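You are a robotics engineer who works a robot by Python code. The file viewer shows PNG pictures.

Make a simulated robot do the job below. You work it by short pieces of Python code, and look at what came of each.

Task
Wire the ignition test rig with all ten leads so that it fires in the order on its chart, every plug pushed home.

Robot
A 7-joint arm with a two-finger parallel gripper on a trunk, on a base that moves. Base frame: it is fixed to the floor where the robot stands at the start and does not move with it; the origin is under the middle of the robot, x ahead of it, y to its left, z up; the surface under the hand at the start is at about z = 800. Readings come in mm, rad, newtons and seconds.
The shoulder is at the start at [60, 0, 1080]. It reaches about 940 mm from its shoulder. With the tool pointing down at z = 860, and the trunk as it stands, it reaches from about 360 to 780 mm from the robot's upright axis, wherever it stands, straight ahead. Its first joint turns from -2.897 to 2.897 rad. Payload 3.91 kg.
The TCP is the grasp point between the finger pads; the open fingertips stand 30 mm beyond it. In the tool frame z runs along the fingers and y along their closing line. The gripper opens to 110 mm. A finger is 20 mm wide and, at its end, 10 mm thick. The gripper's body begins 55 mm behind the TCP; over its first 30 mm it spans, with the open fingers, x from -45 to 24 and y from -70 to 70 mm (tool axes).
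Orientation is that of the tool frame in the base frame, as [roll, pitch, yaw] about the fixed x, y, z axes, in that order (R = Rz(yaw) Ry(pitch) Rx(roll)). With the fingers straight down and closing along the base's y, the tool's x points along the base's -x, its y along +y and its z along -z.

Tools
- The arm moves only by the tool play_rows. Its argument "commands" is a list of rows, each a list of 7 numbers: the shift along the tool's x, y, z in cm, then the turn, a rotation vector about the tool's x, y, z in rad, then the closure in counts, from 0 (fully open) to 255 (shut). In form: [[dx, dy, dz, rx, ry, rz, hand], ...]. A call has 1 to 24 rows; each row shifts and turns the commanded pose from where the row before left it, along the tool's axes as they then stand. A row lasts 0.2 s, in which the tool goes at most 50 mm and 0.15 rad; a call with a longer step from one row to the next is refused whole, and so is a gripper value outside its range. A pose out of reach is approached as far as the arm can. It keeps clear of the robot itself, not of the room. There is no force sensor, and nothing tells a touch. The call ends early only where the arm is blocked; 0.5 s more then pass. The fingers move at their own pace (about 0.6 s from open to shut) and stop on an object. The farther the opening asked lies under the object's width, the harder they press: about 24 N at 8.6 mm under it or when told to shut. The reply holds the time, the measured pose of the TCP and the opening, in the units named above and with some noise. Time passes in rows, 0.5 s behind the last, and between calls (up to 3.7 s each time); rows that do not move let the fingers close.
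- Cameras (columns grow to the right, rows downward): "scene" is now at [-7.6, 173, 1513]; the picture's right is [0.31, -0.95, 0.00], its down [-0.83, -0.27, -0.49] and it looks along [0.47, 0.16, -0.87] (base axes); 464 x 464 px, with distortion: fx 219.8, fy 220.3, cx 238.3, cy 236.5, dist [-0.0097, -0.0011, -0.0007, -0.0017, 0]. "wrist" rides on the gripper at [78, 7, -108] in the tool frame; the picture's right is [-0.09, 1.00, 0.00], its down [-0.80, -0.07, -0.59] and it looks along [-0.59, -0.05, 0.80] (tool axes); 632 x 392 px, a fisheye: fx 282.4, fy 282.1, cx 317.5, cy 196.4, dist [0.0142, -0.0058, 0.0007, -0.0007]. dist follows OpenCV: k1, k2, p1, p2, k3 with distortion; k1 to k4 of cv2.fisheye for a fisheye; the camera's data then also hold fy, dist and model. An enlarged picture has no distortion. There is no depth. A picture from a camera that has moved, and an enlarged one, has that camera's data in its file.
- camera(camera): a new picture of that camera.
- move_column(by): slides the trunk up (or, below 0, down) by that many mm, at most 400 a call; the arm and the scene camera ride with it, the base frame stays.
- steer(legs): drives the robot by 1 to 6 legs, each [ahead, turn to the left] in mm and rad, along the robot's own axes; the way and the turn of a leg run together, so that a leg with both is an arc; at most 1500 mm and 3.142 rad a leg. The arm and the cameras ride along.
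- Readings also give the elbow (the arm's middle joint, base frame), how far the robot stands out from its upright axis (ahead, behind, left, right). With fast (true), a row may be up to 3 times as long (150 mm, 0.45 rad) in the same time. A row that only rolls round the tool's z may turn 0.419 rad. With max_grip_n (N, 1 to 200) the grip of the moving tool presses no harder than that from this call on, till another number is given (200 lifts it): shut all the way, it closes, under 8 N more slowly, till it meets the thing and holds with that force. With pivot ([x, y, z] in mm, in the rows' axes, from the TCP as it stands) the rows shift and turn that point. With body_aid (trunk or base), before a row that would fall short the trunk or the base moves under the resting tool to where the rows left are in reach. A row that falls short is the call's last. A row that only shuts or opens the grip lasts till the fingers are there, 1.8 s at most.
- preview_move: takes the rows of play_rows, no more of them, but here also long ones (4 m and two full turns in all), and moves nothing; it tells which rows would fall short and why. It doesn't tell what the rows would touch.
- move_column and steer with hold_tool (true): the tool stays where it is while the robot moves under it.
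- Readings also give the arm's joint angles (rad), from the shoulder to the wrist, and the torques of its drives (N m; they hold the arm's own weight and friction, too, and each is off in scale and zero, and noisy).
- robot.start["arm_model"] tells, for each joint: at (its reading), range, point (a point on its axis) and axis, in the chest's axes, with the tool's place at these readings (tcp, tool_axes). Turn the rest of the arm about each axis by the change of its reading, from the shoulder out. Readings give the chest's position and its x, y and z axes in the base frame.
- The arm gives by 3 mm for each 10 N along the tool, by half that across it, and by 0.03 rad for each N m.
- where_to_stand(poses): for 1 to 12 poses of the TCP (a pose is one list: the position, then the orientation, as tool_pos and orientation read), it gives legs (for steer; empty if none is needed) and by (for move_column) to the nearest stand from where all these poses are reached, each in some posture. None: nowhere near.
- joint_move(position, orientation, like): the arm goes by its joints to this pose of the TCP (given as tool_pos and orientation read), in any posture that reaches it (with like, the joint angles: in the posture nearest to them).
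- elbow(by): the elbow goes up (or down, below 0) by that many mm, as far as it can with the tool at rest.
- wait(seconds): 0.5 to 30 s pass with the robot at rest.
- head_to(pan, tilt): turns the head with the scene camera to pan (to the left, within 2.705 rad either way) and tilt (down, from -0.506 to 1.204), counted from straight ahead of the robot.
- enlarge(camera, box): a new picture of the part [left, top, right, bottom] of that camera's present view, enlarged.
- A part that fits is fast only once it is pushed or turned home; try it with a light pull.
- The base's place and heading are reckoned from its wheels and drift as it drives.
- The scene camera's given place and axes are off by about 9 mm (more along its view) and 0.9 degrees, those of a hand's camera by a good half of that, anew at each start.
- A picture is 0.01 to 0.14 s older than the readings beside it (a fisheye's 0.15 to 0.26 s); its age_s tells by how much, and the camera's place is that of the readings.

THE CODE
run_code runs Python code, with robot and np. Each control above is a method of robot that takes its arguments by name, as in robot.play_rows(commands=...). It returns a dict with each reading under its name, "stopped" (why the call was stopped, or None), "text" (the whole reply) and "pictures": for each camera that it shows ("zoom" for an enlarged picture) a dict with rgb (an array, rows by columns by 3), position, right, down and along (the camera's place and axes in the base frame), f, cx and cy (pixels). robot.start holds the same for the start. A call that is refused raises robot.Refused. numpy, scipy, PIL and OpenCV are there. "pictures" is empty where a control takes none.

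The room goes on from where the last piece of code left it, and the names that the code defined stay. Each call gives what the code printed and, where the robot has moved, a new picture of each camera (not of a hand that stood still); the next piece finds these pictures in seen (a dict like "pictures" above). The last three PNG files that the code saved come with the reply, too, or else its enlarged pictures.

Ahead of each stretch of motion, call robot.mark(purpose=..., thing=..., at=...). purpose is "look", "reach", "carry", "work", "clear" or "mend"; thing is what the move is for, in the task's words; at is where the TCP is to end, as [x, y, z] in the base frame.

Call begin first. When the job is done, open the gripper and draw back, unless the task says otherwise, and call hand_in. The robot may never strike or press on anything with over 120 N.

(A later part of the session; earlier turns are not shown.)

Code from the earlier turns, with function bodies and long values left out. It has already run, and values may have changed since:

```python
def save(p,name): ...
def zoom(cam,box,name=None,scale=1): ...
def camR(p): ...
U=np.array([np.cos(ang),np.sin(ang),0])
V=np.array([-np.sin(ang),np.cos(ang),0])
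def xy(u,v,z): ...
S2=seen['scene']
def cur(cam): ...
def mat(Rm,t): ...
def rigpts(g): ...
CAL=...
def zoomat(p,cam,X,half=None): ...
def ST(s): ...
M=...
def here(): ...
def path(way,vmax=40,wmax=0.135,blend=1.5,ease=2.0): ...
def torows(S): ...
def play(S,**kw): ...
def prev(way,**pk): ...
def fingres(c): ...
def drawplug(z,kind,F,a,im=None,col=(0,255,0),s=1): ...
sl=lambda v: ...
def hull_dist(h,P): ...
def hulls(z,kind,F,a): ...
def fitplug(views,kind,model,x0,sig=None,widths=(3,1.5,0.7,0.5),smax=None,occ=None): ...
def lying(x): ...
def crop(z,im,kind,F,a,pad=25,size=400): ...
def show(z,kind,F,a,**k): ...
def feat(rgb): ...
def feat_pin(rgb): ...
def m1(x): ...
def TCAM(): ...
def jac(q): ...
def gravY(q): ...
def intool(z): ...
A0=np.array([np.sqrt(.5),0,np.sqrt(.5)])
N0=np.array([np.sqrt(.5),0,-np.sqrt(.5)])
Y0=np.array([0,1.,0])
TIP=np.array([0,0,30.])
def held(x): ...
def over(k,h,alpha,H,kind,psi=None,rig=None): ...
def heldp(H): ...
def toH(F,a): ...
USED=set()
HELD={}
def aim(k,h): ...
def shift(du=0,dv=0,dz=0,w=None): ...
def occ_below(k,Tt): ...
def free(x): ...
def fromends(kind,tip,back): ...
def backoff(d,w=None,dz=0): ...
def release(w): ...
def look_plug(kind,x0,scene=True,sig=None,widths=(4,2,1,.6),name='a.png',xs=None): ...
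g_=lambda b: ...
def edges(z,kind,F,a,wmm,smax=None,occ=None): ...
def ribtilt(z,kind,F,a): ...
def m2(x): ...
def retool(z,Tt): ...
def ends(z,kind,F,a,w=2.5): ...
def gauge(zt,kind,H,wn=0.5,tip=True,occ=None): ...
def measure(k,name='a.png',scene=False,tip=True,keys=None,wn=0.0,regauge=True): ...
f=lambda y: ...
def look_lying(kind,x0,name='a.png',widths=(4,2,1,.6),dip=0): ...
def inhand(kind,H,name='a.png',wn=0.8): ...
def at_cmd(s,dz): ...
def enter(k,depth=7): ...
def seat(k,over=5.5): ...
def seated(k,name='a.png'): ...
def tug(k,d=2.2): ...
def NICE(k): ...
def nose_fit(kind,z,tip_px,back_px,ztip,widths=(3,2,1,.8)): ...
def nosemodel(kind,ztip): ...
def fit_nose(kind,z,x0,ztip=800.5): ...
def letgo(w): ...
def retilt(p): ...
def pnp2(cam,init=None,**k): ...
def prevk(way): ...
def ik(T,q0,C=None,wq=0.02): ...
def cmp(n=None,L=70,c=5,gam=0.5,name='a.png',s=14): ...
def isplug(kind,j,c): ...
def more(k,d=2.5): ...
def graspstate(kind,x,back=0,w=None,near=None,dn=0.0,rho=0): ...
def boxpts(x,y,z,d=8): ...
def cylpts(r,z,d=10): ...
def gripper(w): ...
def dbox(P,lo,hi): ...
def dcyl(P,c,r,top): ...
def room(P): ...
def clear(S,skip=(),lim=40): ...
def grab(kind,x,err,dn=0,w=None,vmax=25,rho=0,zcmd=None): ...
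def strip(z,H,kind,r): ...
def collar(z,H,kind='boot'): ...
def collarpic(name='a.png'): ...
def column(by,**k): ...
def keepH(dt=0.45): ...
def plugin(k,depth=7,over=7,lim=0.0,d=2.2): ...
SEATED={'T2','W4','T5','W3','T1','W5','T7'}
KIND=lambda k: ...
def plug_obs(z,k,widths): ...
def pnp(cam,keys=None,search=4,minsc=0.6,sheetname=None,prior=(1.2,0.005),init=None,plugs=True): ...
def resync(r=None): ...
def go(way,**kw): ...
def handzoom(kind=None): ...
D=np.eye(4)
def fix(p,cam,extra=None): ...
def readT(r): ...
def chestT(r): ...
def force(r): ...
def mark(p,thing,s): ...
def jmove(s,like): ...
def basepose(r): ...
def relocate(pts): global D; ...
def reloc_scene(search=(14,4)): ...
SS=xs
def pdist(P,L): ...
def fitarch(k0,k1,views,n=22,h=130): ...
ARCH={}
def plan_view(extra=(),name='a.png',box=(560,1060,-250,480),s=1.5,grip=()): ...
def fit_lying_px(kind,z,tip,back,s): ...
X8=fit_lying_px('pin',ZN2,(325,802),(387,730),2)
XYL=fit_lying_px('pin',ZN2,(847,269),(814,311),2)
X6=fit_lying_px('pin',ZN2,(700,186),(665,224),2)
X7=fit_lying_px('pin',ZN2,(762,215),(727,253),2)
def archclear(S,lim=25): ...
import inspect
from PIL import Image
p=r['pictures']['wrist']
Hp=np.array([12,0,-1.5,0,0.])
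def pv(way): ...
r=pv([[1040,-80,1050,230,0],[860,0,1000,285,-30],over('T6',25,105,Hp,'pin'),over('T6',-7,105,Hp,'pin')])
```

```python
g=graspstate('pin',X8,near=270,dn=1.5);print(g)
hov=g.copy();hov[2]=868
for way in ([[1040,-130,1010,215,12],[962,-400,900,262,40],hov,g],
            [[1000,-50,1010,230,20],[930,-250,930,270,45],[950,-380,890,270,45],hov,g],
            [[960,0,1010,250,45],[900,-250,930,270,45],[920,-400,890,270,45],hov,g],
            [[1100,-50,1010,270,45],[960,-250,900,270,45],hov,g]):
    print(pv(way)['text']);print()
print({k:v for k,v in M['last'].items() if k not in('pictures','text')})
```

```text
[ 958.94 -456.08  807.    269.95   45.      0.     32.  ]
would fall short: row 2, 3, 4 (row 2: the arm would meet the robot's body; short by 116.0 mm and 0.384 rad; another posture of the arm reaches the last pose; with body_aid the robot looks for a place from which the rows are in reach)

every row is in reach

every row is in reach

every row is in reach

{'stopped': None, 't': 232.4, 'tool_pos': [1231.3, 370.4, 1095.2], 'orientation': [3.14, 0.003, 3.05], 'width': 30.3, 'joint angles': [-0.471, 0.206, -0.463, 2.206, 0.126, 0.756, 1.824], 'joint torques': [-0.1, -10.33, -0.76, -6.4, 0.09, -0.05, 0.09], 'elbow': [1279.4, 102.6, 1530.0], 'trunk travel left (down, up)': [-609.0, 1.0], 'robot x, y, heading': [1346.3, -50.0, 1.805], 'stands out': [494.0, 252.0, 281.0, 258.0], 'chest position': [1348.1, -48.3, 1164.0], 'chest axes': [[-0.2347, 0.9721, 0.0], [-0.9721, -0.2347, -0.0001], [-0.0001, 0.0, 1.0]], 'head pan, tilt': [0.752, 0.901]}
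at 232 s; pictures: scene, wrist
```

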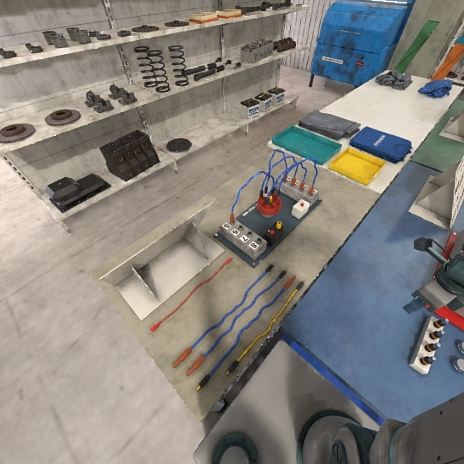

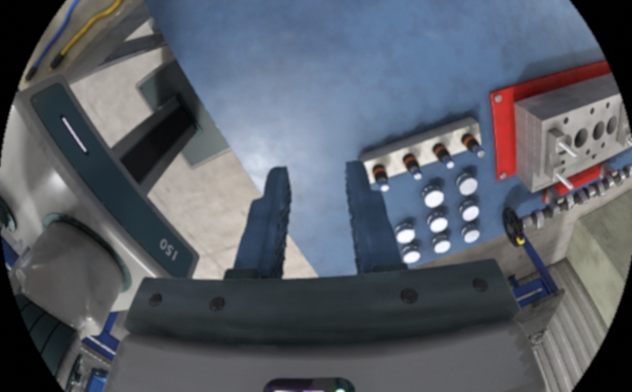

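```python
o6=over('T6',24.5,106,Hp,'pin');print(o6)
way=[[1010,-50,1010,228,18],[950,-270,925,268,43],list(hov)]
carry=[[955,-455,850,270,40],[880,-340,930,272,10],[780,-150,1000,278,-30],[725,40,1000,284,-45],[665,165,975,286,-45],list(o6)]
print(pv(way+[g]+carry)['text'])
S=path(way);clear(S);prev(way)
S2=path(way+carry)[len(S):];clear(S2,lim=30);archclear(S2);print(len(S2))
```

```text
[644.24 195.37 947.25 286.   -45.     0.  ]
every row is in reach
Traceback (most recent call last):
  File "code120", line 5, in <module>
    S=path(way);clear(S);prev(way)
                ~~~~~^^^
  File "code73", line 29, in clear
    for k,d in room(Pw).items():
               ~~~~^^^^
  File "code73", line 19, in room
    d['towers']=np.min([dcyl(P,uv(sock(k)-0)[:2]-o[:2],13 if k[0]=='W' else 10,sock(k)[2]-o[2]) for k in names],0)
                                  ~~~~^^^
  File "code18", line 10, in sock
    def sock(k): return (rigT(CAL['rig'][STAND])@np.r_[rigpts(CAL['G'])[k],1])[:3]
                                                       ~~~~~~~~~~~~~~~~^^^
KeyError: 'save'
at 232 s; pictures: scene, wrist
```

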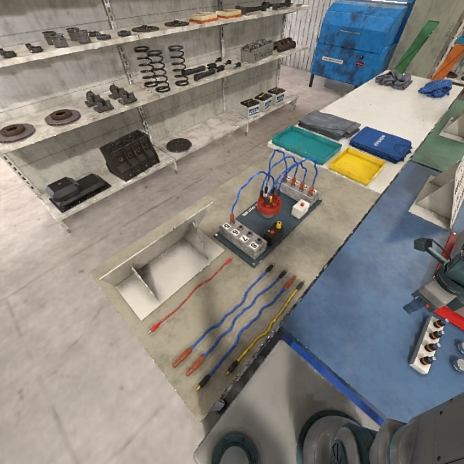

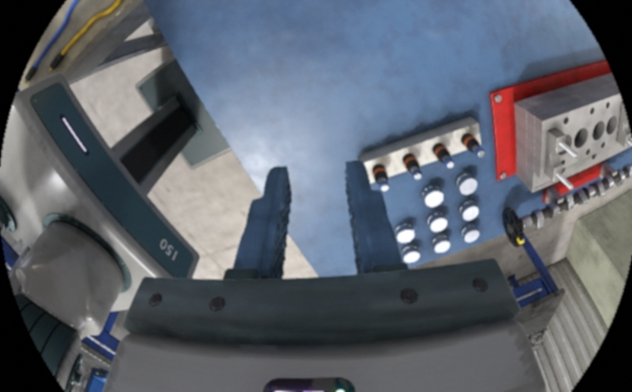

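```python
fn=[v for k,v in globals().items() if inspect.isfunction(v)]
import dis
for nm in ['names','p','r','n','g','way','S','k','al','hov','carry','S2','o6','pv']:
    print(nm,[f_.__name__ for f_ in fn if any(i.opname=='LOAD_GLOBAL' and i.argval==nm for i in dis.get_instructions(f_))])
names=list(rigpts(CAL['G']).keys());print(names)
S=path(way);clear(S);prev(way)
S2=path(way+carry)[len(S):];clear(S2,lim=30);archclear(S2);print(len(S2))
```

```text
names ['observe', 'pnp', 'room', 'reloc_scene', 'plan_view']
p []
r []
n []
g []
way []
S []
k []
al []
hov []
carry []
S2 []
o6 []
pv []
['T0', 'T1', 'T2', 'T3', 'T4', 'T5', 'T6', 'T7', 'TC', 'W1', 'W5', 'W2', 'W6', 'W3', 'W7', 'W4', 'W8', 'V12', 'CY', 'CP']
clearances {}
22 every row is in reach
clearances {'fingers-plugs': (0, 18), 'fingers-towers': (29, 19)}
arches {'body-T1': (-4, 17), 'fingers-T5': (-1, 18), 'fingers-T1': (23, 17), 'wrist-T1': (-2, 19), 'fingers-T7': (20, 19)}
20
at 232 s; pictures: scene, wrist
```

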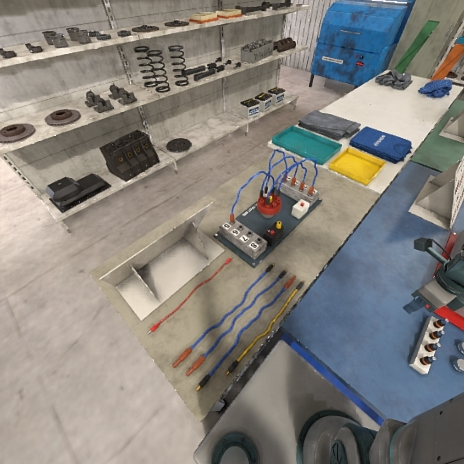

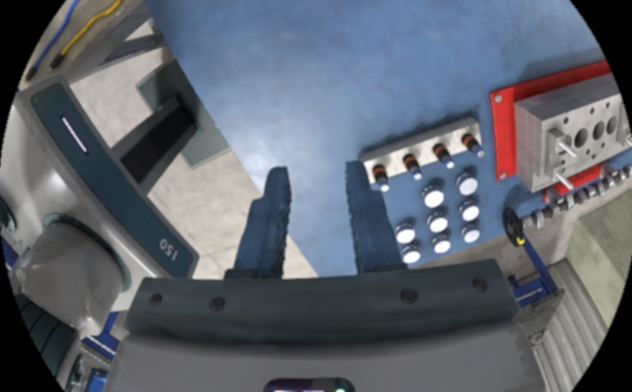

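```python
mark('reach','pin plug of the blue lead for cylinder 7',g)
r=go(way,vmax=45)
x,err,Wv=look_lying('pin',X8,widths=(6,4,2,1,.6));print(force(r))
```

```text
rows 22 cmd [ 958.94 -456.08  868.    269.95   45.      0.  ] meas-cmd [-0.13 -0.86 -1.02  0.06 -0.02  0.31] w 31.1 q [-0.77  1.02  0.64  2.33  0.76  0.28  0.46] chest z 1164.1
plug [ 962.35 -465.49  805.97  273.12    0.  ] (117, 0.20228826741638736, 0.49572649572649574) [0. 0.] tool-cmd [-0.48  0.62 -1.43  0.12 -0.23  0.4 ]
[ 1.22 -0.56 -0.35]
at 237 s; pictures: scene, wrist, a.png
```

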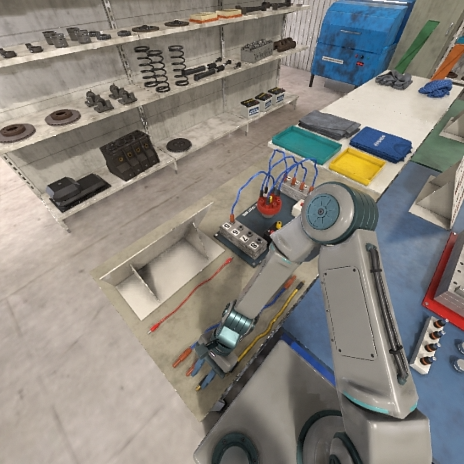

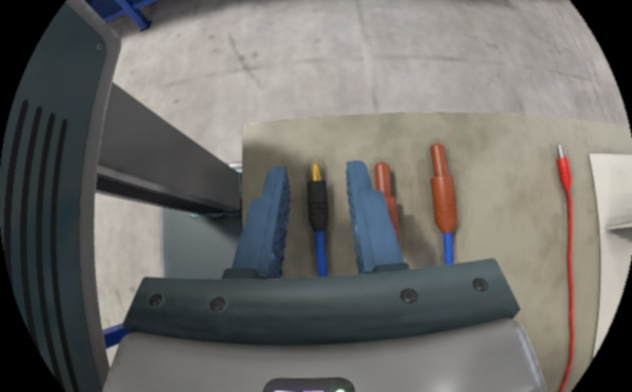

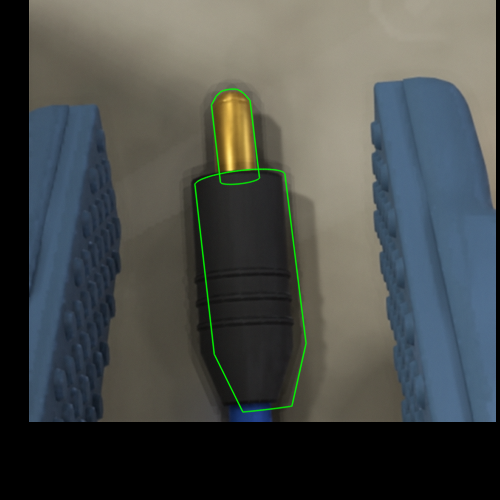

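```python
x,err,Wv=look_lying('pin',[962.5,-465.5,805.9,269.5,0],widths=(1.5,1,.6))
# the red lead's plug is in view too: keep a picture of it for its profile
zr=fix(zoomat(Wv,'wrist',xy(712,-470,804),60),'wrist');save(zr['rgb'],'b.png');ZR0=zr
```

```text
plug [ 962.87 -465.52  805.9   270.09    0.  ] (87, 0.04644433889004667, 0.9540229885057471) [-0.01 -0.01] tool-cmd [-0.48  0.62 -1.43  0.12 -0.23  0.4 ]
at 237 s; pictures: a.png, b.png
```

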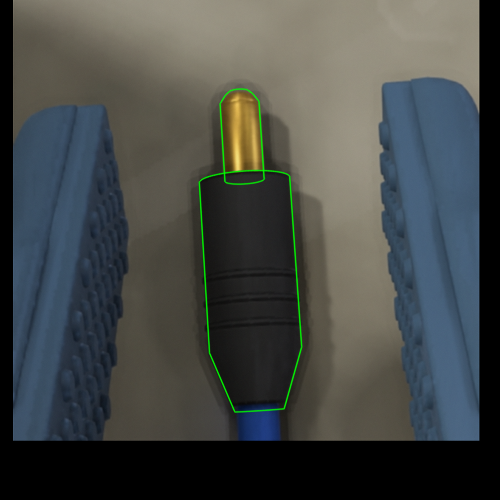

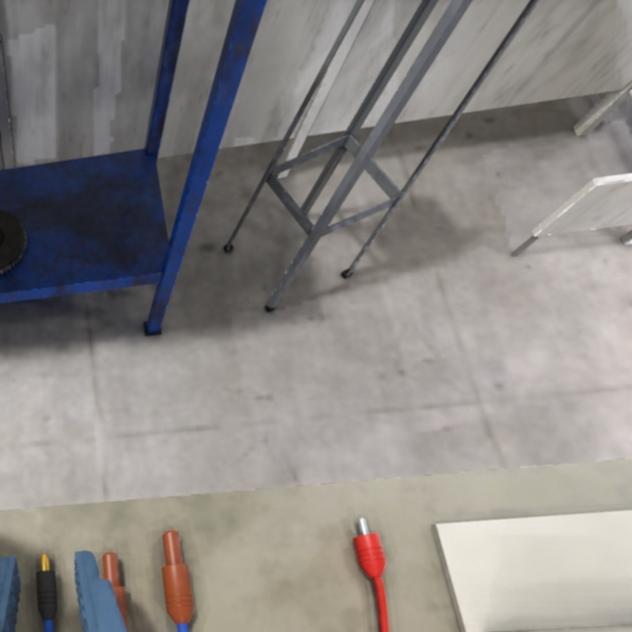

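```python
print(graspstate('pin',x,dn=1.5)[:3]-err[:3])
r=grab('pin',x,err,dn=1.4,w=26)
inhand('pin',[12,0,-1.5,0,0])
```

```text
[ 963.33 -454.14  808.83]
rows 6 cmd [ 963.33 -454.14  808.73  270.09   45.      0.  ] meas-cmd [-0.07 -0.15 -1.13  0.1   0.04  0.43] w 13.7 q [-0.76  1.21  0.6   2.26  0.72  0.19  0.38] chest z 1164.0
F [ 0.98 -1.02 -0.62]
in hand [11.19 -0.1  -1.49  0.   -0.08] tip n -1.49 left [0.02 0.01] (0.0624384163538799, 0.7430555555555556)
at 239 s; pictures: scene, wrist, a.png
```

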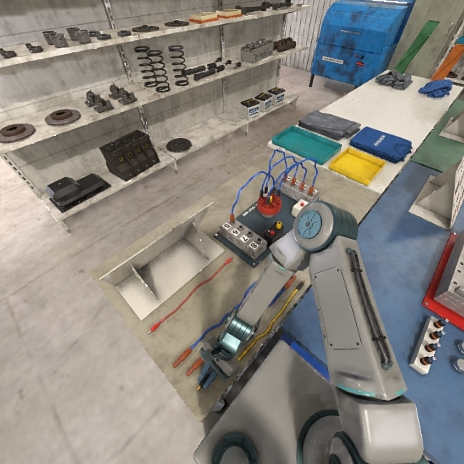

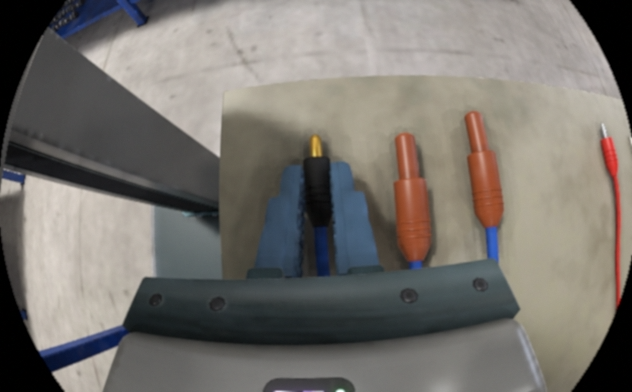

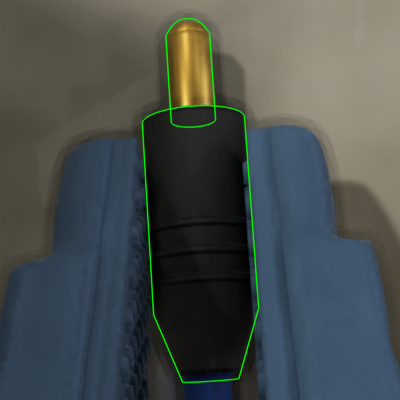

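```python
keepH()
def jp(S,step=2):
    q=M['q'].copy()
    for i,s in enumerate(S):
        q,e=ik(ST(s),q)
        if i%step==0 or i==len(S)-1: print(i,np.round(s[:5]),q,round(e,1))
o6=over('T6',24.5,105,HELD['H'],'pin');print(o6)
carry=[[958,-452,850,270,40],[880,-345,930,272,12],[785,-150,1000,278,-28],[722,40,995,283,-45],[657,150,958,285,-45],list(o6)]
S2=path(carry,vmax=40);S2[:,6]=14;clear(S2,lim=30);archclear(S2);jp(S2);prev(carry)
S3=np.array([np.r_[o6,14]+[0,0,-d,0,0,0,0] for d in(0,12,25)]);clear(S3,lim=30);archclear(S3)
```

```text
[644.1  195.45 946.42 285.   -45.75  -0.08]
clearances {'fingers-table': (12, 0), 'fingers-plugs': (6, 21), 'fingers-towers': (29, 21)}
arches {'body-T1': (-4, 19), 'fingers-T5': (10, 20), 'wrist-T1': (-4, 21), 'fingers-T7': (19, 21)}
0 [ 962. -453.  818.  270.   44.] [-0.76  1.17  0.61  2.28  0.73  0.18  0.39] 0.0
2 [ 940. -427.  868.  270.   34.] [-0.93  0.86  0.51  2.31  0.74  0.27  0.57] 0.0
4 [ 900. -372.  910.  272.   19.] [-1.24  0.62  0.19  2.22  0.53  0.43  0.88] 0.0
6 [ 862. -307.  943.  273.    4.] [-1.5   0.55 -0.1   2.1   0.26  0.52  1.13] 0.0
8 [ 826. -235.  970.  275.  -11.] [-1.68  0.58 -0.35  1.98  0.02  0.55  1.28] 0.0
10 [ 791. -162.  994.  278.  -25.] [-1.79  0.66 -0.56  1.88 -0.16  0.53  1.37] 0.0
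12 [764. -86. 998. 280. -34.] [-1.75  0.77 -0.64  1.77 -0.24  0.46  1.36] 0.0
14 [738. -10. 996. 282. -41.] [-1.66  0.89 -0.68  1.65 -0.28  0.38  1.33] 0.0
16 [708.  62. 987. 283. -45.] [-1.53  1.01 -0.67  1.45 -0.29  0.35  1.29] 0.0
18 [671. 127. 966. 285. -45.] [-1.33  1.15 -0.56  1.12 -0.27  0.44  1.18] 0.0
20 [647. 187. 949. 285. -46.] [-1.16  1.33 -0.48  0.74 -0.25  0.58  1.08] 0.0
21 [644. 195. 946. 285. -46.] [-1.13  1.36 -0.47  0.66 -0.24  0.61  1.06] 0.0
22 every row is in reach
clearances {'fingers-towers': (4, 2), 'fingers-plugs': (6, 2), 'fingers-cap': (21, 2)}
arches {'fingers-T5': (7, 2), 'fingers-T7': (19, 0), 'body-T1': (-4, 0), 'wrist-T1': (-4, 0)}
at 239 s; pictures: scene, wrist
```

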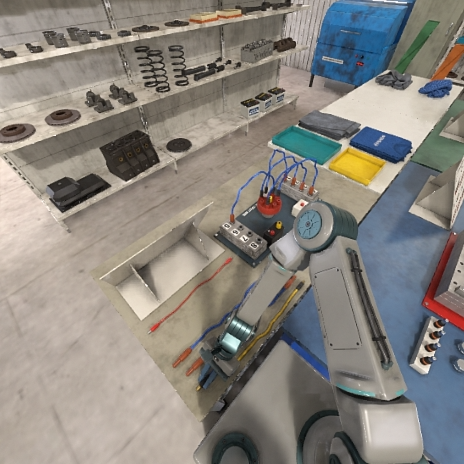

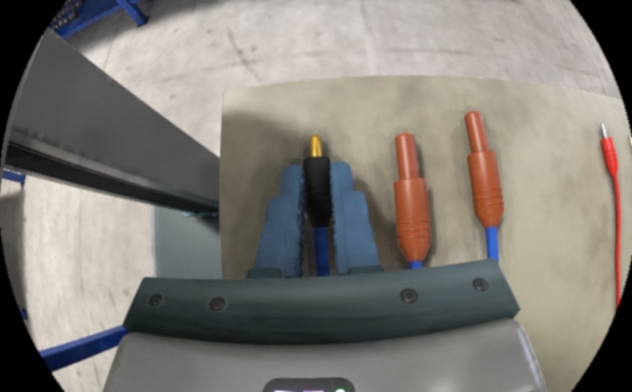

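```python
e_=o6.copy();e_[:3]+=[4.5,-17,3]
carry=[[958,-452,850,270,40],[880,-345,930,272,12],[785,-150,1000,278,-28],[722,30,995,283,-45],[660,140,960,285,-45.7],list(e_)]
mark('carry','pin plug of the lead for cylinder 7 to its cap tower',o6)
r=go(carry,vmax=40)
HELD.pop('slack',None)
off=measure('T6',scene=False,regauge=False)
```

```text
rows 22 cmd [648.6  178.45 949.42 285.   -45.75  -0.08] meas-cmd [-0.67 -1.84 -2.79  0.06  0.09  0.18] w 13.7 q [-1.19  1.31 -0.5   0.78 -0.24  0.56  1.09] chest z 1164.0
pnp wrist ['T3', 'T4', 't5', 'T6', 'TC', 'w2', 'w3', 'w4', 'V12', 'CY', 'CP'] med 0.09 max 0.37 slack [ 6.36 -1.68 -1.62] [ 3.94 -0.38 -2.1 ]
tool-cmd [-7.8  -4.15 -4.24  0.07  0.27  0.31] 
tip-sock [ -3.13 -21.24   7.75] face-sock [ -3.23 -21.19  23.25] lean deg [ 0.37 -0.18] F [ 1.4  -1.1   0.38]
at 245 s; pictures: scene, wrist, a.png
```

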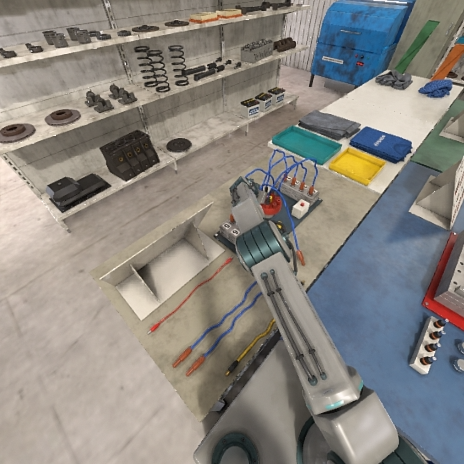

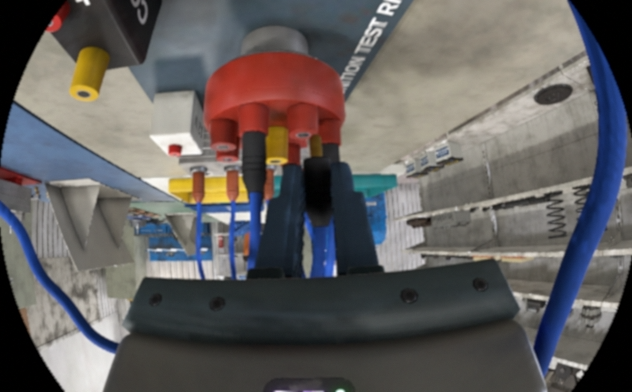

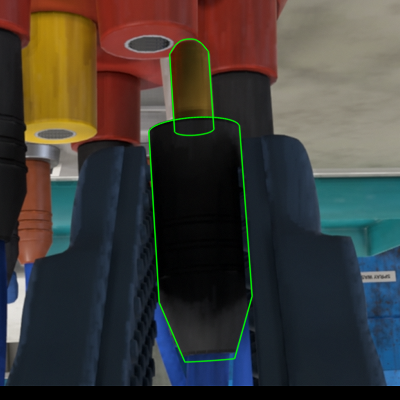

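```python
def rebase(du,dv):
    global D
    Tn=mat(np.eye(3),du*U+dv*V);D=Tn@D;M['T']=Tn@M['T'];HELD.pop('slack',None)
rebase(-6.5,-2.0)
off=measure('T6',regauge=False,name=None)
s=at_cmd(aim('T6',7.5),0);print(s)
r=go([list(s)],vmax=15)
off=measure('T6',regauge=False);cmp(name='b.png')
```

```text
pnp wrist ['T3', 'T4', 't5', 'T6', 'TC', 'w2', 'w3', 'w4', 'V12', 'CY', 'CP'] med 0.11 max 0.38 slack [-0.37 -1.13 -1.07] [ 4.   -0.44 -1.93]
tool-cmd [-1.31 -2.18 -4.21  0.07  0.28  0.3 ] 
tip-sock [ -3.14 -21.27   7.79] face-sock [ -3.24 -21.22  23.29] lean deg [ 0.36 -0.19] F [ 1.4  -1.1   0.38]
[645.41 197.63 949.13 285.   -46.03  -0.38   0.  ]
rows 4 cmd [645.41 197.63 949.13 285.   -46.03  -0.38] meas-cmd [-1.65 -0.67 -1.47  0.06  0.02  0.32] w 13.7 q [-1.14  1.35 -0.49  0.7  -0.23  0.58  1.06] chest z 1164.0
pnp wrist ['T3', 'T4', 't5', 'T6', 't7', 'TC', 'w2', 'w3', 'w4', 'V12', 'CY'] med 0.10 max 0.44 slack [ 1.45 -0.93 -2.07] [ 4.94  1.48 -1.26]
tool-cmd [-1.87 -3.89 -2.78 -0.    0.14  0.41] 
tip-sock [-0.52 -1.64  8.93] face-sock [-0.54 -1.68 24.43] lean deg [0.07 0.17] F [ 1.1  -0.28  0.15]
at 246 s; pictures: scene, wrist, a.png, b.png
```

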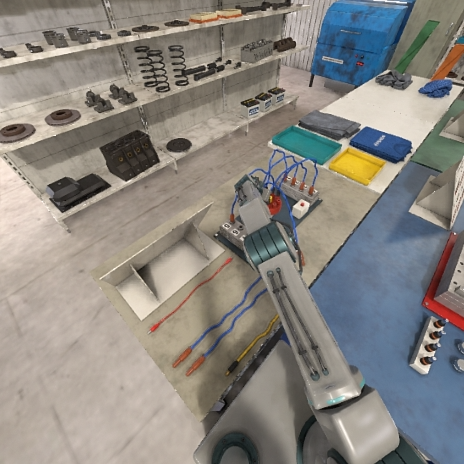

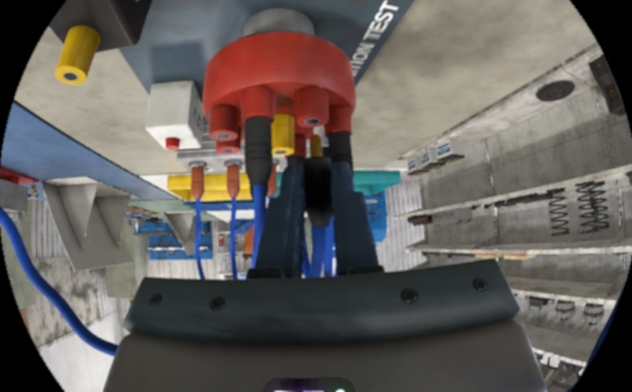

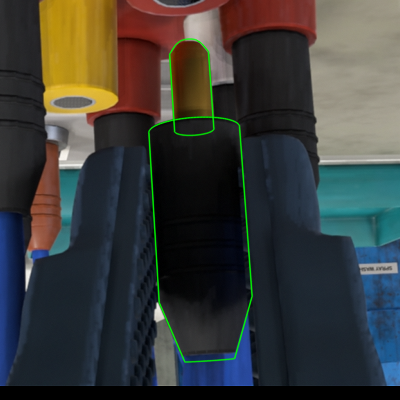

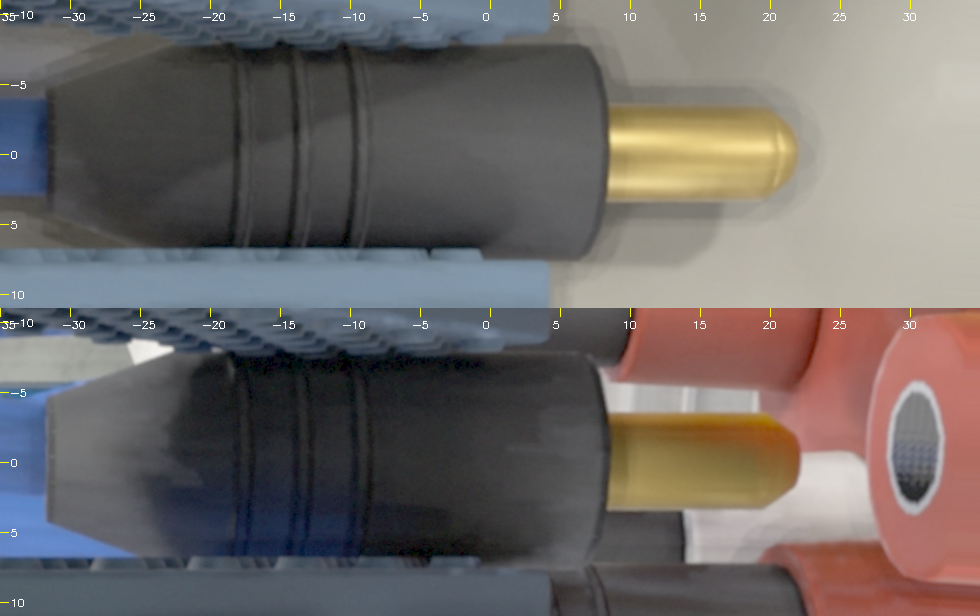

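```python
ok=plugin('T6');print(ok)
```

```text
rows 6 cmd [645.97 199.35 933.2  285.   -45.89  -0.49] meas-cmd [-2.12 -1.    5.5  -0.2  -0.47 -0.09] w 13.7 q [-1.14  1.37 -0.49  0.69 -0.23  0.56  1.08] chest z 1164.5
pnp wrist ['T3', 'T4', 't5', 't7', 'TC', 'w2', 'w3', 'w4', 'V12', 'CY'] med 0.11 max 0.46 slack [-0.14  0.19  0.32] [ 7.97  0.73 -2.36]
tool-cmd [-1.93 -1.72  3.54  0.02 -0.18  0.01] 
tip-sock [-0.28  2.27 -0.67] face-sock [-0.15  2.21 14.83] lean deg [-0.47  0.2 ] F [ 3.84 -0.97 10.5 ]
DID NOT ENTER
False
at 247 s; pictures: scene, wrist, 3186_zoom.png, 3187_zoom.png, 3188_zoom.png
```

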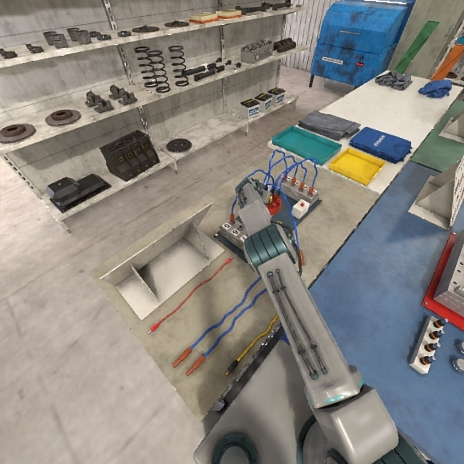

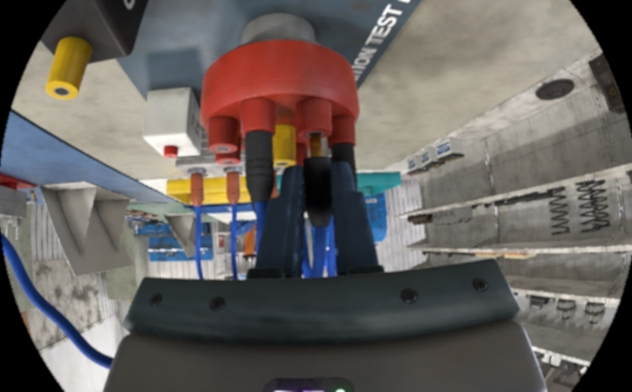

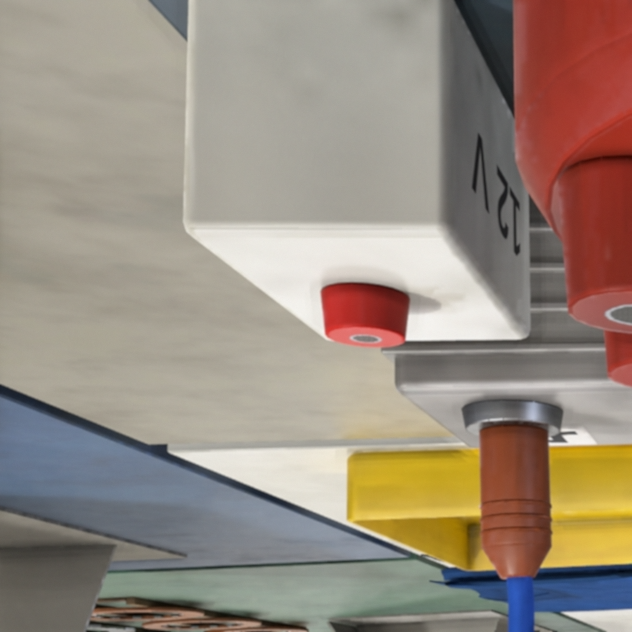

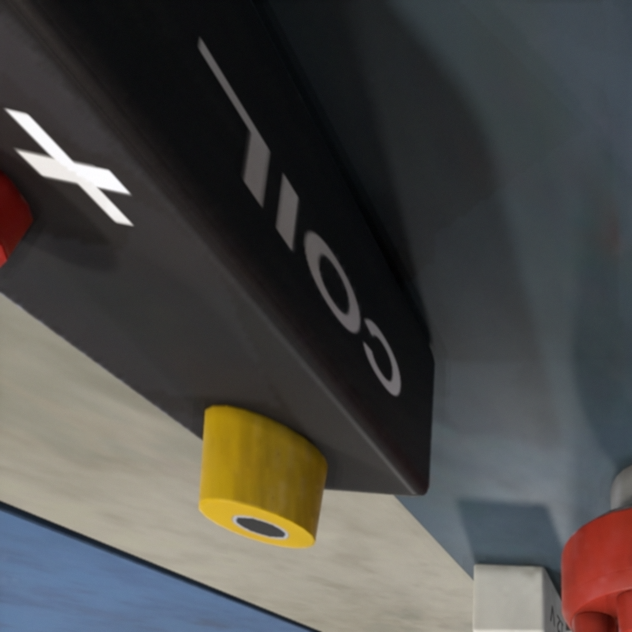

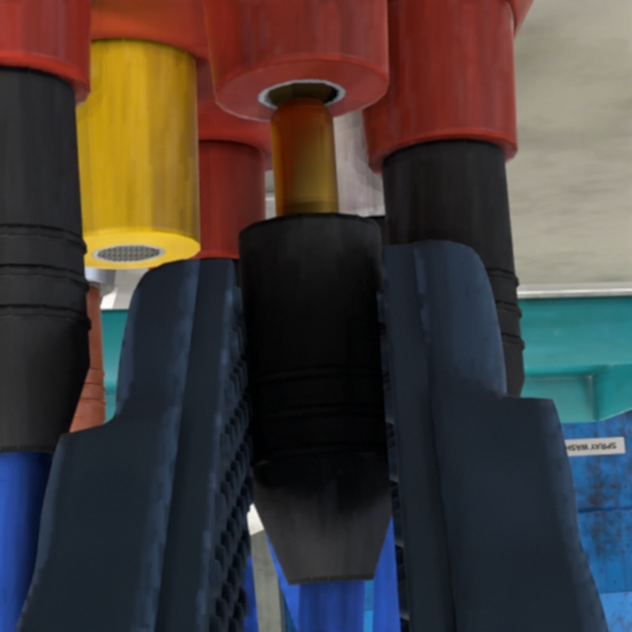

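```python
USED.discard('T6')
s=at_cmd(HELD['s0'],0);s1=s.copy();s1[2]+=0;s2=s.copy();s2[2]+=2.5;s2[:2]+=[0.3,-1.6]
mark('mend','pin plug on the rim of its tower: lift and centre',s2)
r=play(np.array([s1,s2]))
off=measure('T6',regauge=False);cmp(name='b.png')
```

```text
rows 2 cmd [646.27 197.75 942.7  285.   -45.89  -0.49] meas-cmd [-2.29 -0.6  -3.22  0.08  0.11 -0.1 ] w 13.7 q [-1.14  1.35 -0.48  0.71 -0.23  0.56  1.07] chest z 1163.7
pnp wrist ['T3', 'T4', 't5', 'T6', 't7', 'TC', 'w2', 'w3', 'w4', 'V12', 'CY'] med 0.09 max 0.36 slack [ 0.01 -2.14  0.29] [ 2.96  0.27 -3.14]
tool-cmd [-1.66 -1.06 -5.57  0.04  0.24  0.03] 
tip-sock [ 0.35  1.14 -0.29] face-sock [ 0.44  1.19 15.21] lean deg [-0.33 -0.2 ] F [-0.72  1.36 -1.3 ]
at 248 s; pictures: scene, wrist, a.png, b.png
```

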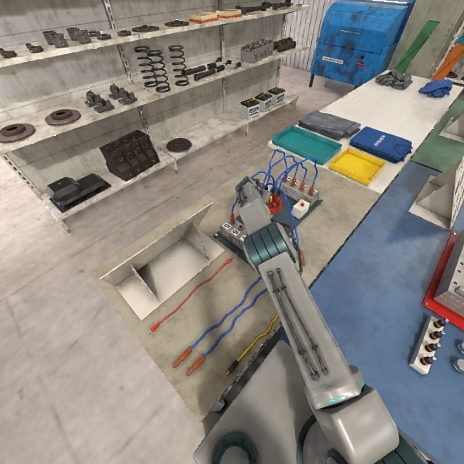

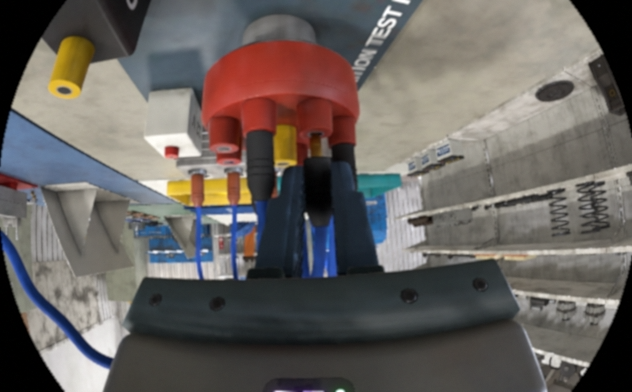

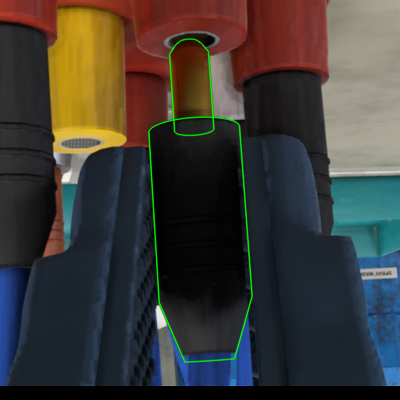

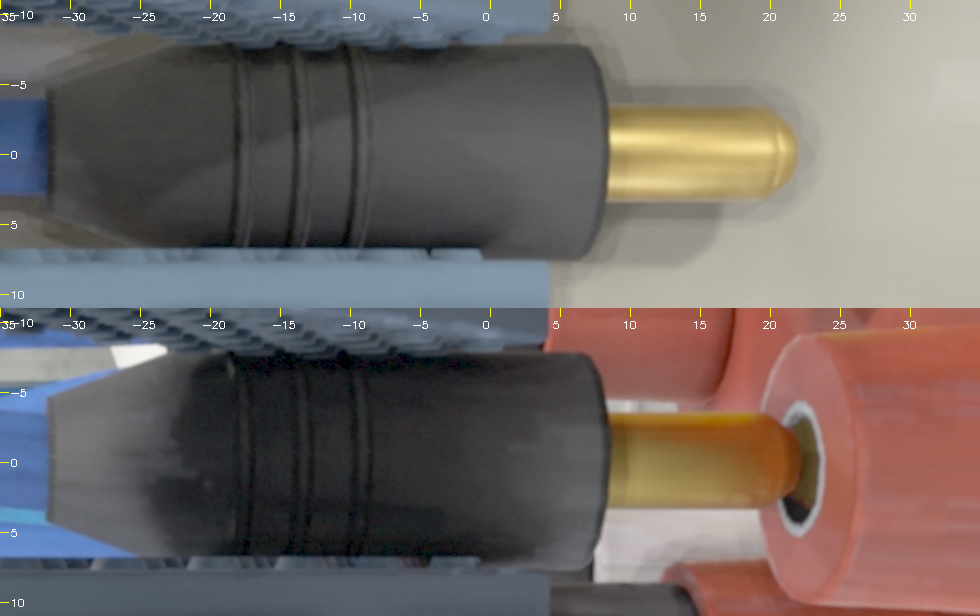

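```python
s=at_cmd(HELD['s0'],0);s[:2]=here()[:2]+[-0.3,-1.5];HELD['s0']=s;HELD['free']=np.array([-1.8,-2,-3,0,0,0.])
mark('work','push the plug into '+NICE('T6'),at_cmd(s,-15.5))
r=play(np.array([at_cmd(s,x_) for x_ in(2.5,1.5,-1.5,-4,-7)]))
USED.add('T6');off=measure('T6',regauge=False)
```

```text
rows 5 cmd [645.97 196.25 933.2  285.   -45.89  -0.49] meas-cmd [-1.97 -2.52  0.53 -0.13 -0.3  -0.05] w 13.7 q [-1.15  1.36 -0.5   0.72 -0.23  0.55  1.09] chest z 1163.9
pnp wrist ['T3', 'T4', 't5', 't7', 'w2', 'w3', 'w4', 'V12', 'CY'] med 0.11 max 0.43 slack [ 0.   -0.05 -0.61] [ 4.    0.58 -1.7 ]
tool-cmd [-1.48 -1.62 -0.78 -0.03 -0.14  0.02] 
tip-sock [ 0.18 -0.75 -4.99] face-sock [ 0.3  -0.8  10.51] lean deg [-0.44  0.17] F [0.22 2.66 4.18]
at 249 s; pictures: scene, wrist, a.png
```

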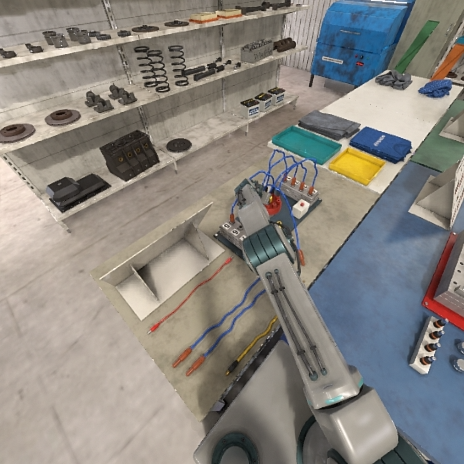

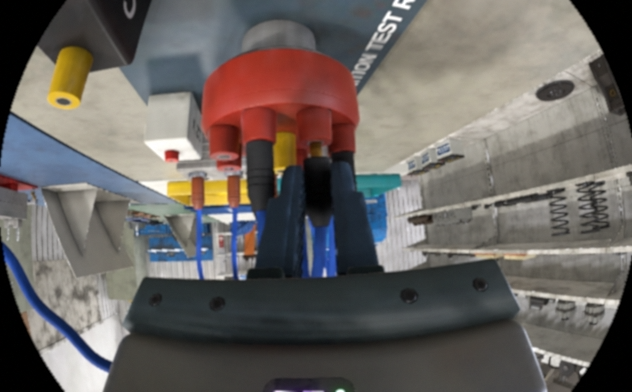

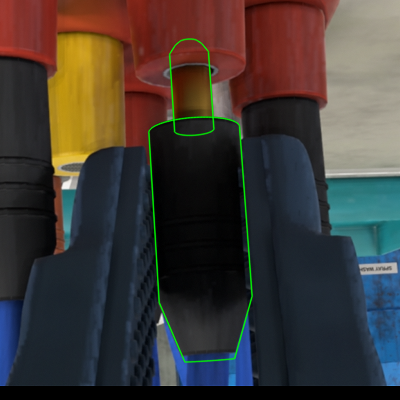

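```python
HELD['s0'][1]+=0.5
g_gap=seat('T6',10);print('gap',g_gap)
```

```text
rows 5 cmd [645.97 196.75 914.7  285.   -45.89  -0.49] meas-cmd [-1.59 -2.28 10.28 -0.01 -0.7  -0.05] w 13.7 q [-1.15  1.39 -0.51  0.69 -0.23  0.55  1.1 ] chest z 1164.1
slip 0.14
pnp wrist ['T3', 'T4', 't5', 'w3', 'w4', 'V12', 'CY'] med 0.05 max 0.37 slack [-0.45 -1.3  -0.01] [ 4.25  0.08 -4.1 ]
tool-cmd [-1.58 -2.09  7.14 -0.04 -0.49  0.13] 
tip-sock [  0.09  -0.55 -15.71] face-sock [ 0.21 -0.69 -0.21] lean deg [-0.42  0.53] F [ 4.46 -0.18 15.32]
gap -0.21054956400212177
at 251 s; pictures: scene, wrist, a.png
```

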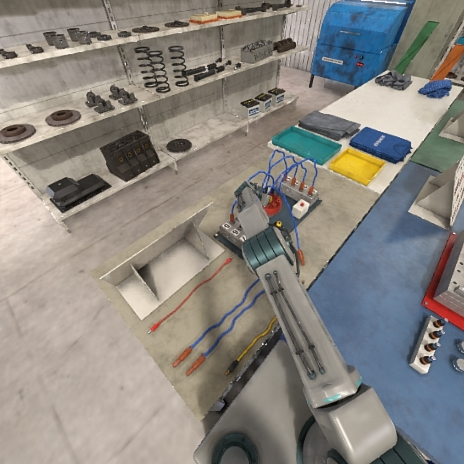

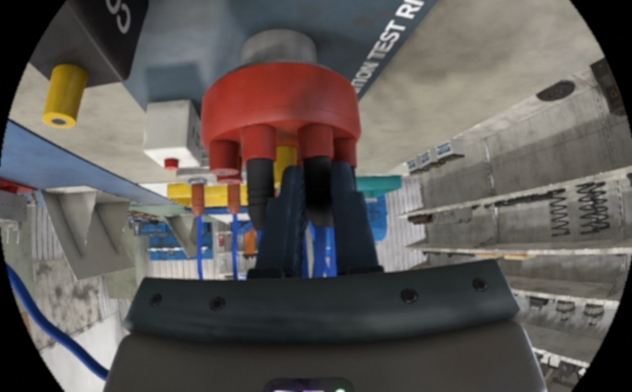

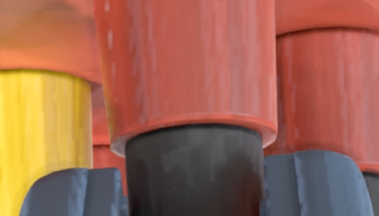

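```python
g2=tug('T6',5.0);print('gap after pull',g2)
```

```text
rows 2 cmd [645.97 196.75 929.84 285.   -45.89  -0.49] meas-cmd [-2.39 -2.   -6.57 -0.05  0.39  0.14] w 13.7 q [-1.14  1.38 -0.49  0.7  -0.23  0.56  1.08] chest z 1163.6
slip -0.00
pnp wrist ['T3', 'T4', 't5', 'w3', 'w4', 'V12', 'CY'] med 0.08 max 0.38 slack [-0.74 -2.33 -0.14] [-8.54  2.   -1.93]
tool-cmd [-1.63 -1.97 -8.   -0.02 -0.15  0.26] 
tip-sock [  0.13  -0.56 -15.72] face-sock [ 0.19 -0.62 -0.22] lean deg [-0.22  0.24] F [ 2.28 -0.51 -4.21]
gap after pull -0.21827407654814124
at 251 s; pictures: scene, wrist, a.png
```

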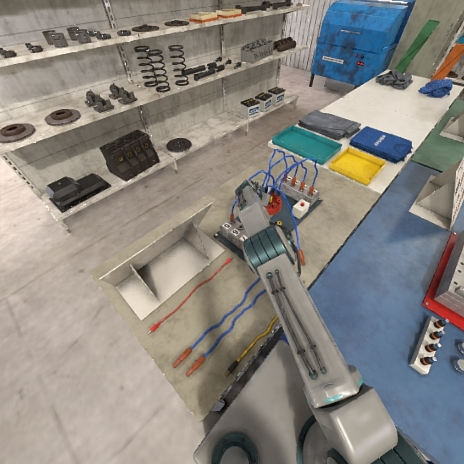

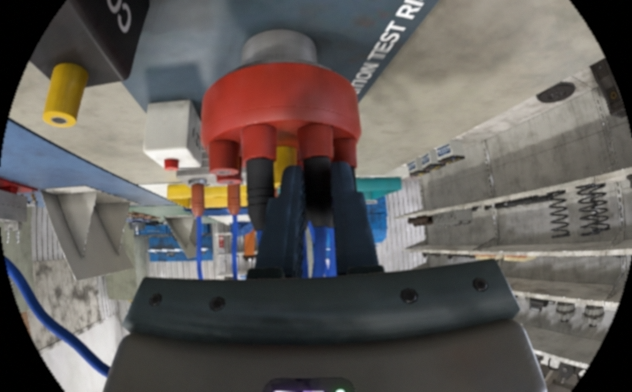

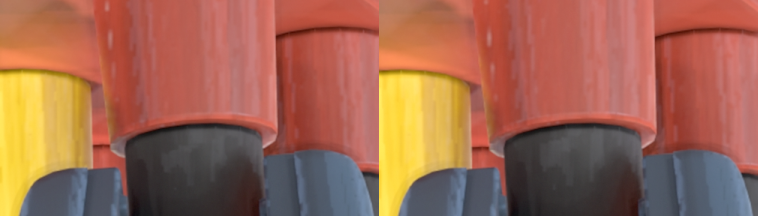

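```python
SEATED.add('T6')
print(SS)
z=zoom('scene',[255,190,335,270]);save(z['rgb'],'a.png')
```

```text
[ 0.17  0.19 -0.7   0.   -0.    0.  ]
at 251 s; pictures: a.png
```

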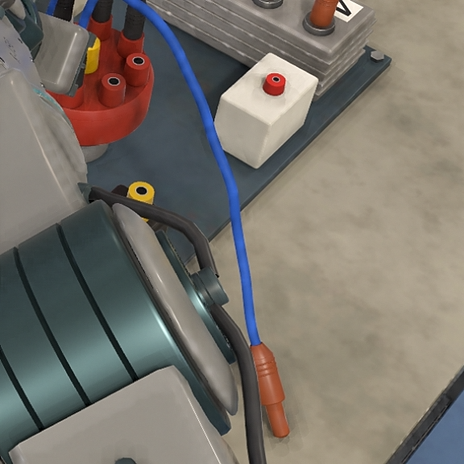

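```python
pf=fix(cur('scene'),'scene');Rc=camR(pf)
init=np.r_[Rc.T@(6.5*U+2*V),0,0,0]+SS
Sv,SS2=pnp('scene',search=5,init=init,keys=['T3','T4','V12','CY']);SS=SS2
zf=fix(z,'scene',SS)
c=nose_fit('boot',zf,(279,432),(260,345),801);print(c)
for x0 in c:
    if x0[4]>0: BP=fit_nose('boot',zf,x0,801)
save(show(zf,'boot',*free(BP),pad=60),'a.png')
```

```text
pnp scene ['T3', 'T4', 'V12', 'CY'] med 0.10 max 0.16 slack [ 6.04  2.46 -2.89] [ 0.16 -0.12  0.6 ]
[array([937.21, 113.16, 823.44, -18.1 ,  54.29]), array([932.88, 127.26, 804.43, -44.2 ,   7.13])]
plug [937.04 115.07 819.66 -23.36  42.48] (271, 0.16949108224517329, 0.5461254612546126)
plug [934.89 123.1  808.52 -37.89  15.8 ] (300, 0.21209170484206424, 0.48)
at 251 s; pictures: a.png
```

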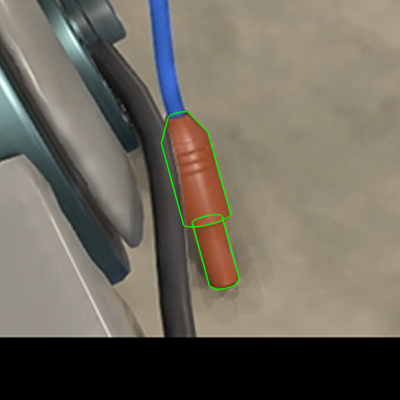

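```python
BP=np.array([937,114,821.5,-21,48.]);BP[3]+=360
ARCH[('Ff','x')]=np.array([(644,197,950),(648,196,990),(665,192,1030),(700,183,1052),(750,170,1040),(800,155,990),(850,140,920),(905,125,858)],float)
mark('clear','pin plug in its cap tower',backoff(55))
HELD['d']=4.5;letgo(21)
hv=graspstate('boot',BP,back=55,near=340);print(hv)
b=backoff(55)
way=[list(b),[685,90,1005,288,-38,0,30],[800,25,1000,308,-20,0,38],[912,75,915,334,-5,0,38],list(hv)]
S=path(way);clear(S,lim=25);archclear(S);jp(S,3);prev(way)
```

```text
rows 2 cmd [645.97 196.75 925.34 285.   -45.89  -0.49] meas-cmd [-1.91 -2.02 -3.02 -0.09 -0.01 -0.1 ] w 20.8 q [-1.14  1.38 -0.5   0.7  -0.23  0.55  1.09] chest z 1162.2
[930.94 116.33 886.83 339.    -3.     0.    38.  ]
clearances {'fingers-towers': (14, 0), 'fingers-plugs': (1, 0)}
arches {'fingers-T5': (5, 0), 'body-T1': (-4, 1), 'wrist-T1': (-2, 0), 'fingers-Ff': (8, 0), 'body-Ff': (24, 0), 'fingers-T1': (24, 2)}
0 [648. 190. 932. 285. -46.] [-1.16  1.35 -0.5   0.76 -0.23  0.54  1.09] 0.0
3 [676. 112. 991. 287. -40.] [-1.28  1.04 -0.46  1.19 -0.24  0.47  1.03] 0.0
6 [ 756.   50. 1002.  300.  -27.] [-1.09  0.74 -0.16  1.57 -0.23  0.42  0.66] 0.0
9 [843.  44. 968. 318. -14.] [-0.71  0.7   0.15  1.71 -0.2   0.5   0.15] 0.0
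12 [917.  89. 907. 335.  -5.] [-0.48  0.86  0.26  1.61 -0.28  0.63 -0.27] 0.0
14 [931. 116. 887. 339.  -3.] [-0.44  0.93  0.27  1.52 -0.3   0.68 -0.37] 0.0
15 every row is in reach
at 252 s; pictures: scene, wrist
```

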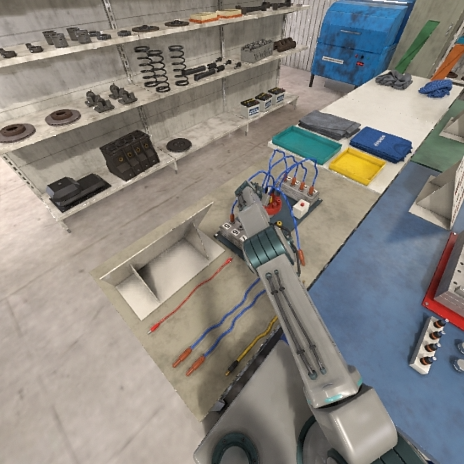

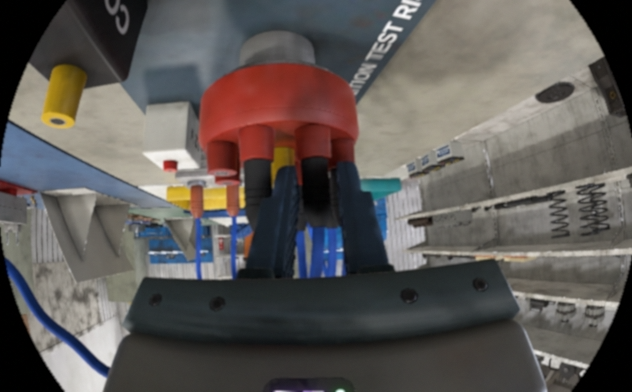

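```python
mark('reach','boot of the lead for cylinder 7',graspstate('boot',BP,near=340))
r=go(way,vmax=40)
x,err=look_plug('boot',BP,scene=False,sig=[8,8,3,10,12],widths=(6,4,2,1,.6))
```

```text
rows 15 cmd [930.94 116.33 886.83 339.    -3.     0.  ] meas-cmd [-4.19 -1.12 -1.59  0.31  0.14  0.15] w 36.7 q [-0.45  0.94  0.27  1.52 -0.31  0.68 -0.36] chest z 1162.2
plug [952.53 109.38 820.03 340.2   36.54] (299, 0.020760113830883987, 0.9531772575250836) tool-cmd [-2.56 -0.81 -0.99  0.12  0.09  0.28]
at 256 s; pictures: scene, wrist, a.png
```

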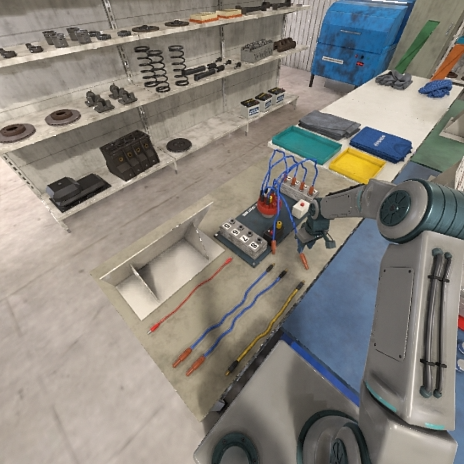

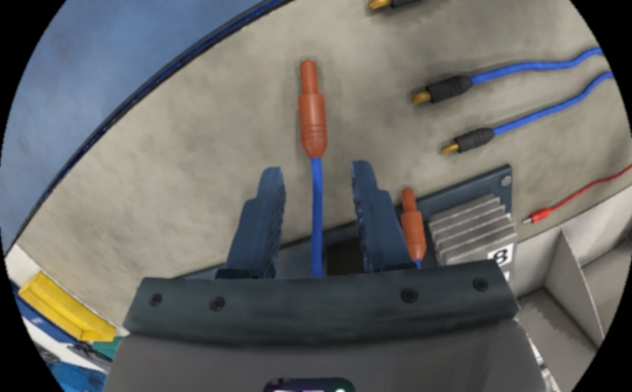

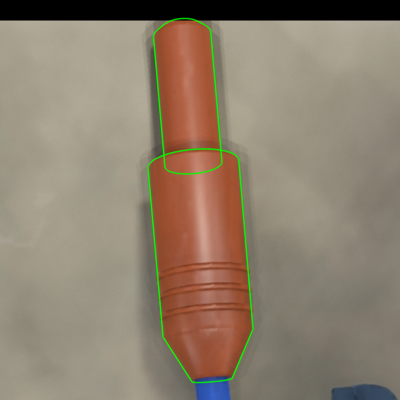

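```python
z=zoom('scene',[205,135,335,275],'a.png',2)
z2=zoom('scene',[245,170,295,220],'b.png',1.5)
z3=zoom('wrist',[350,150,530,300],'c.png',1)
```

```text
at 256 s; pictures: a.png, b.png, c.png
```

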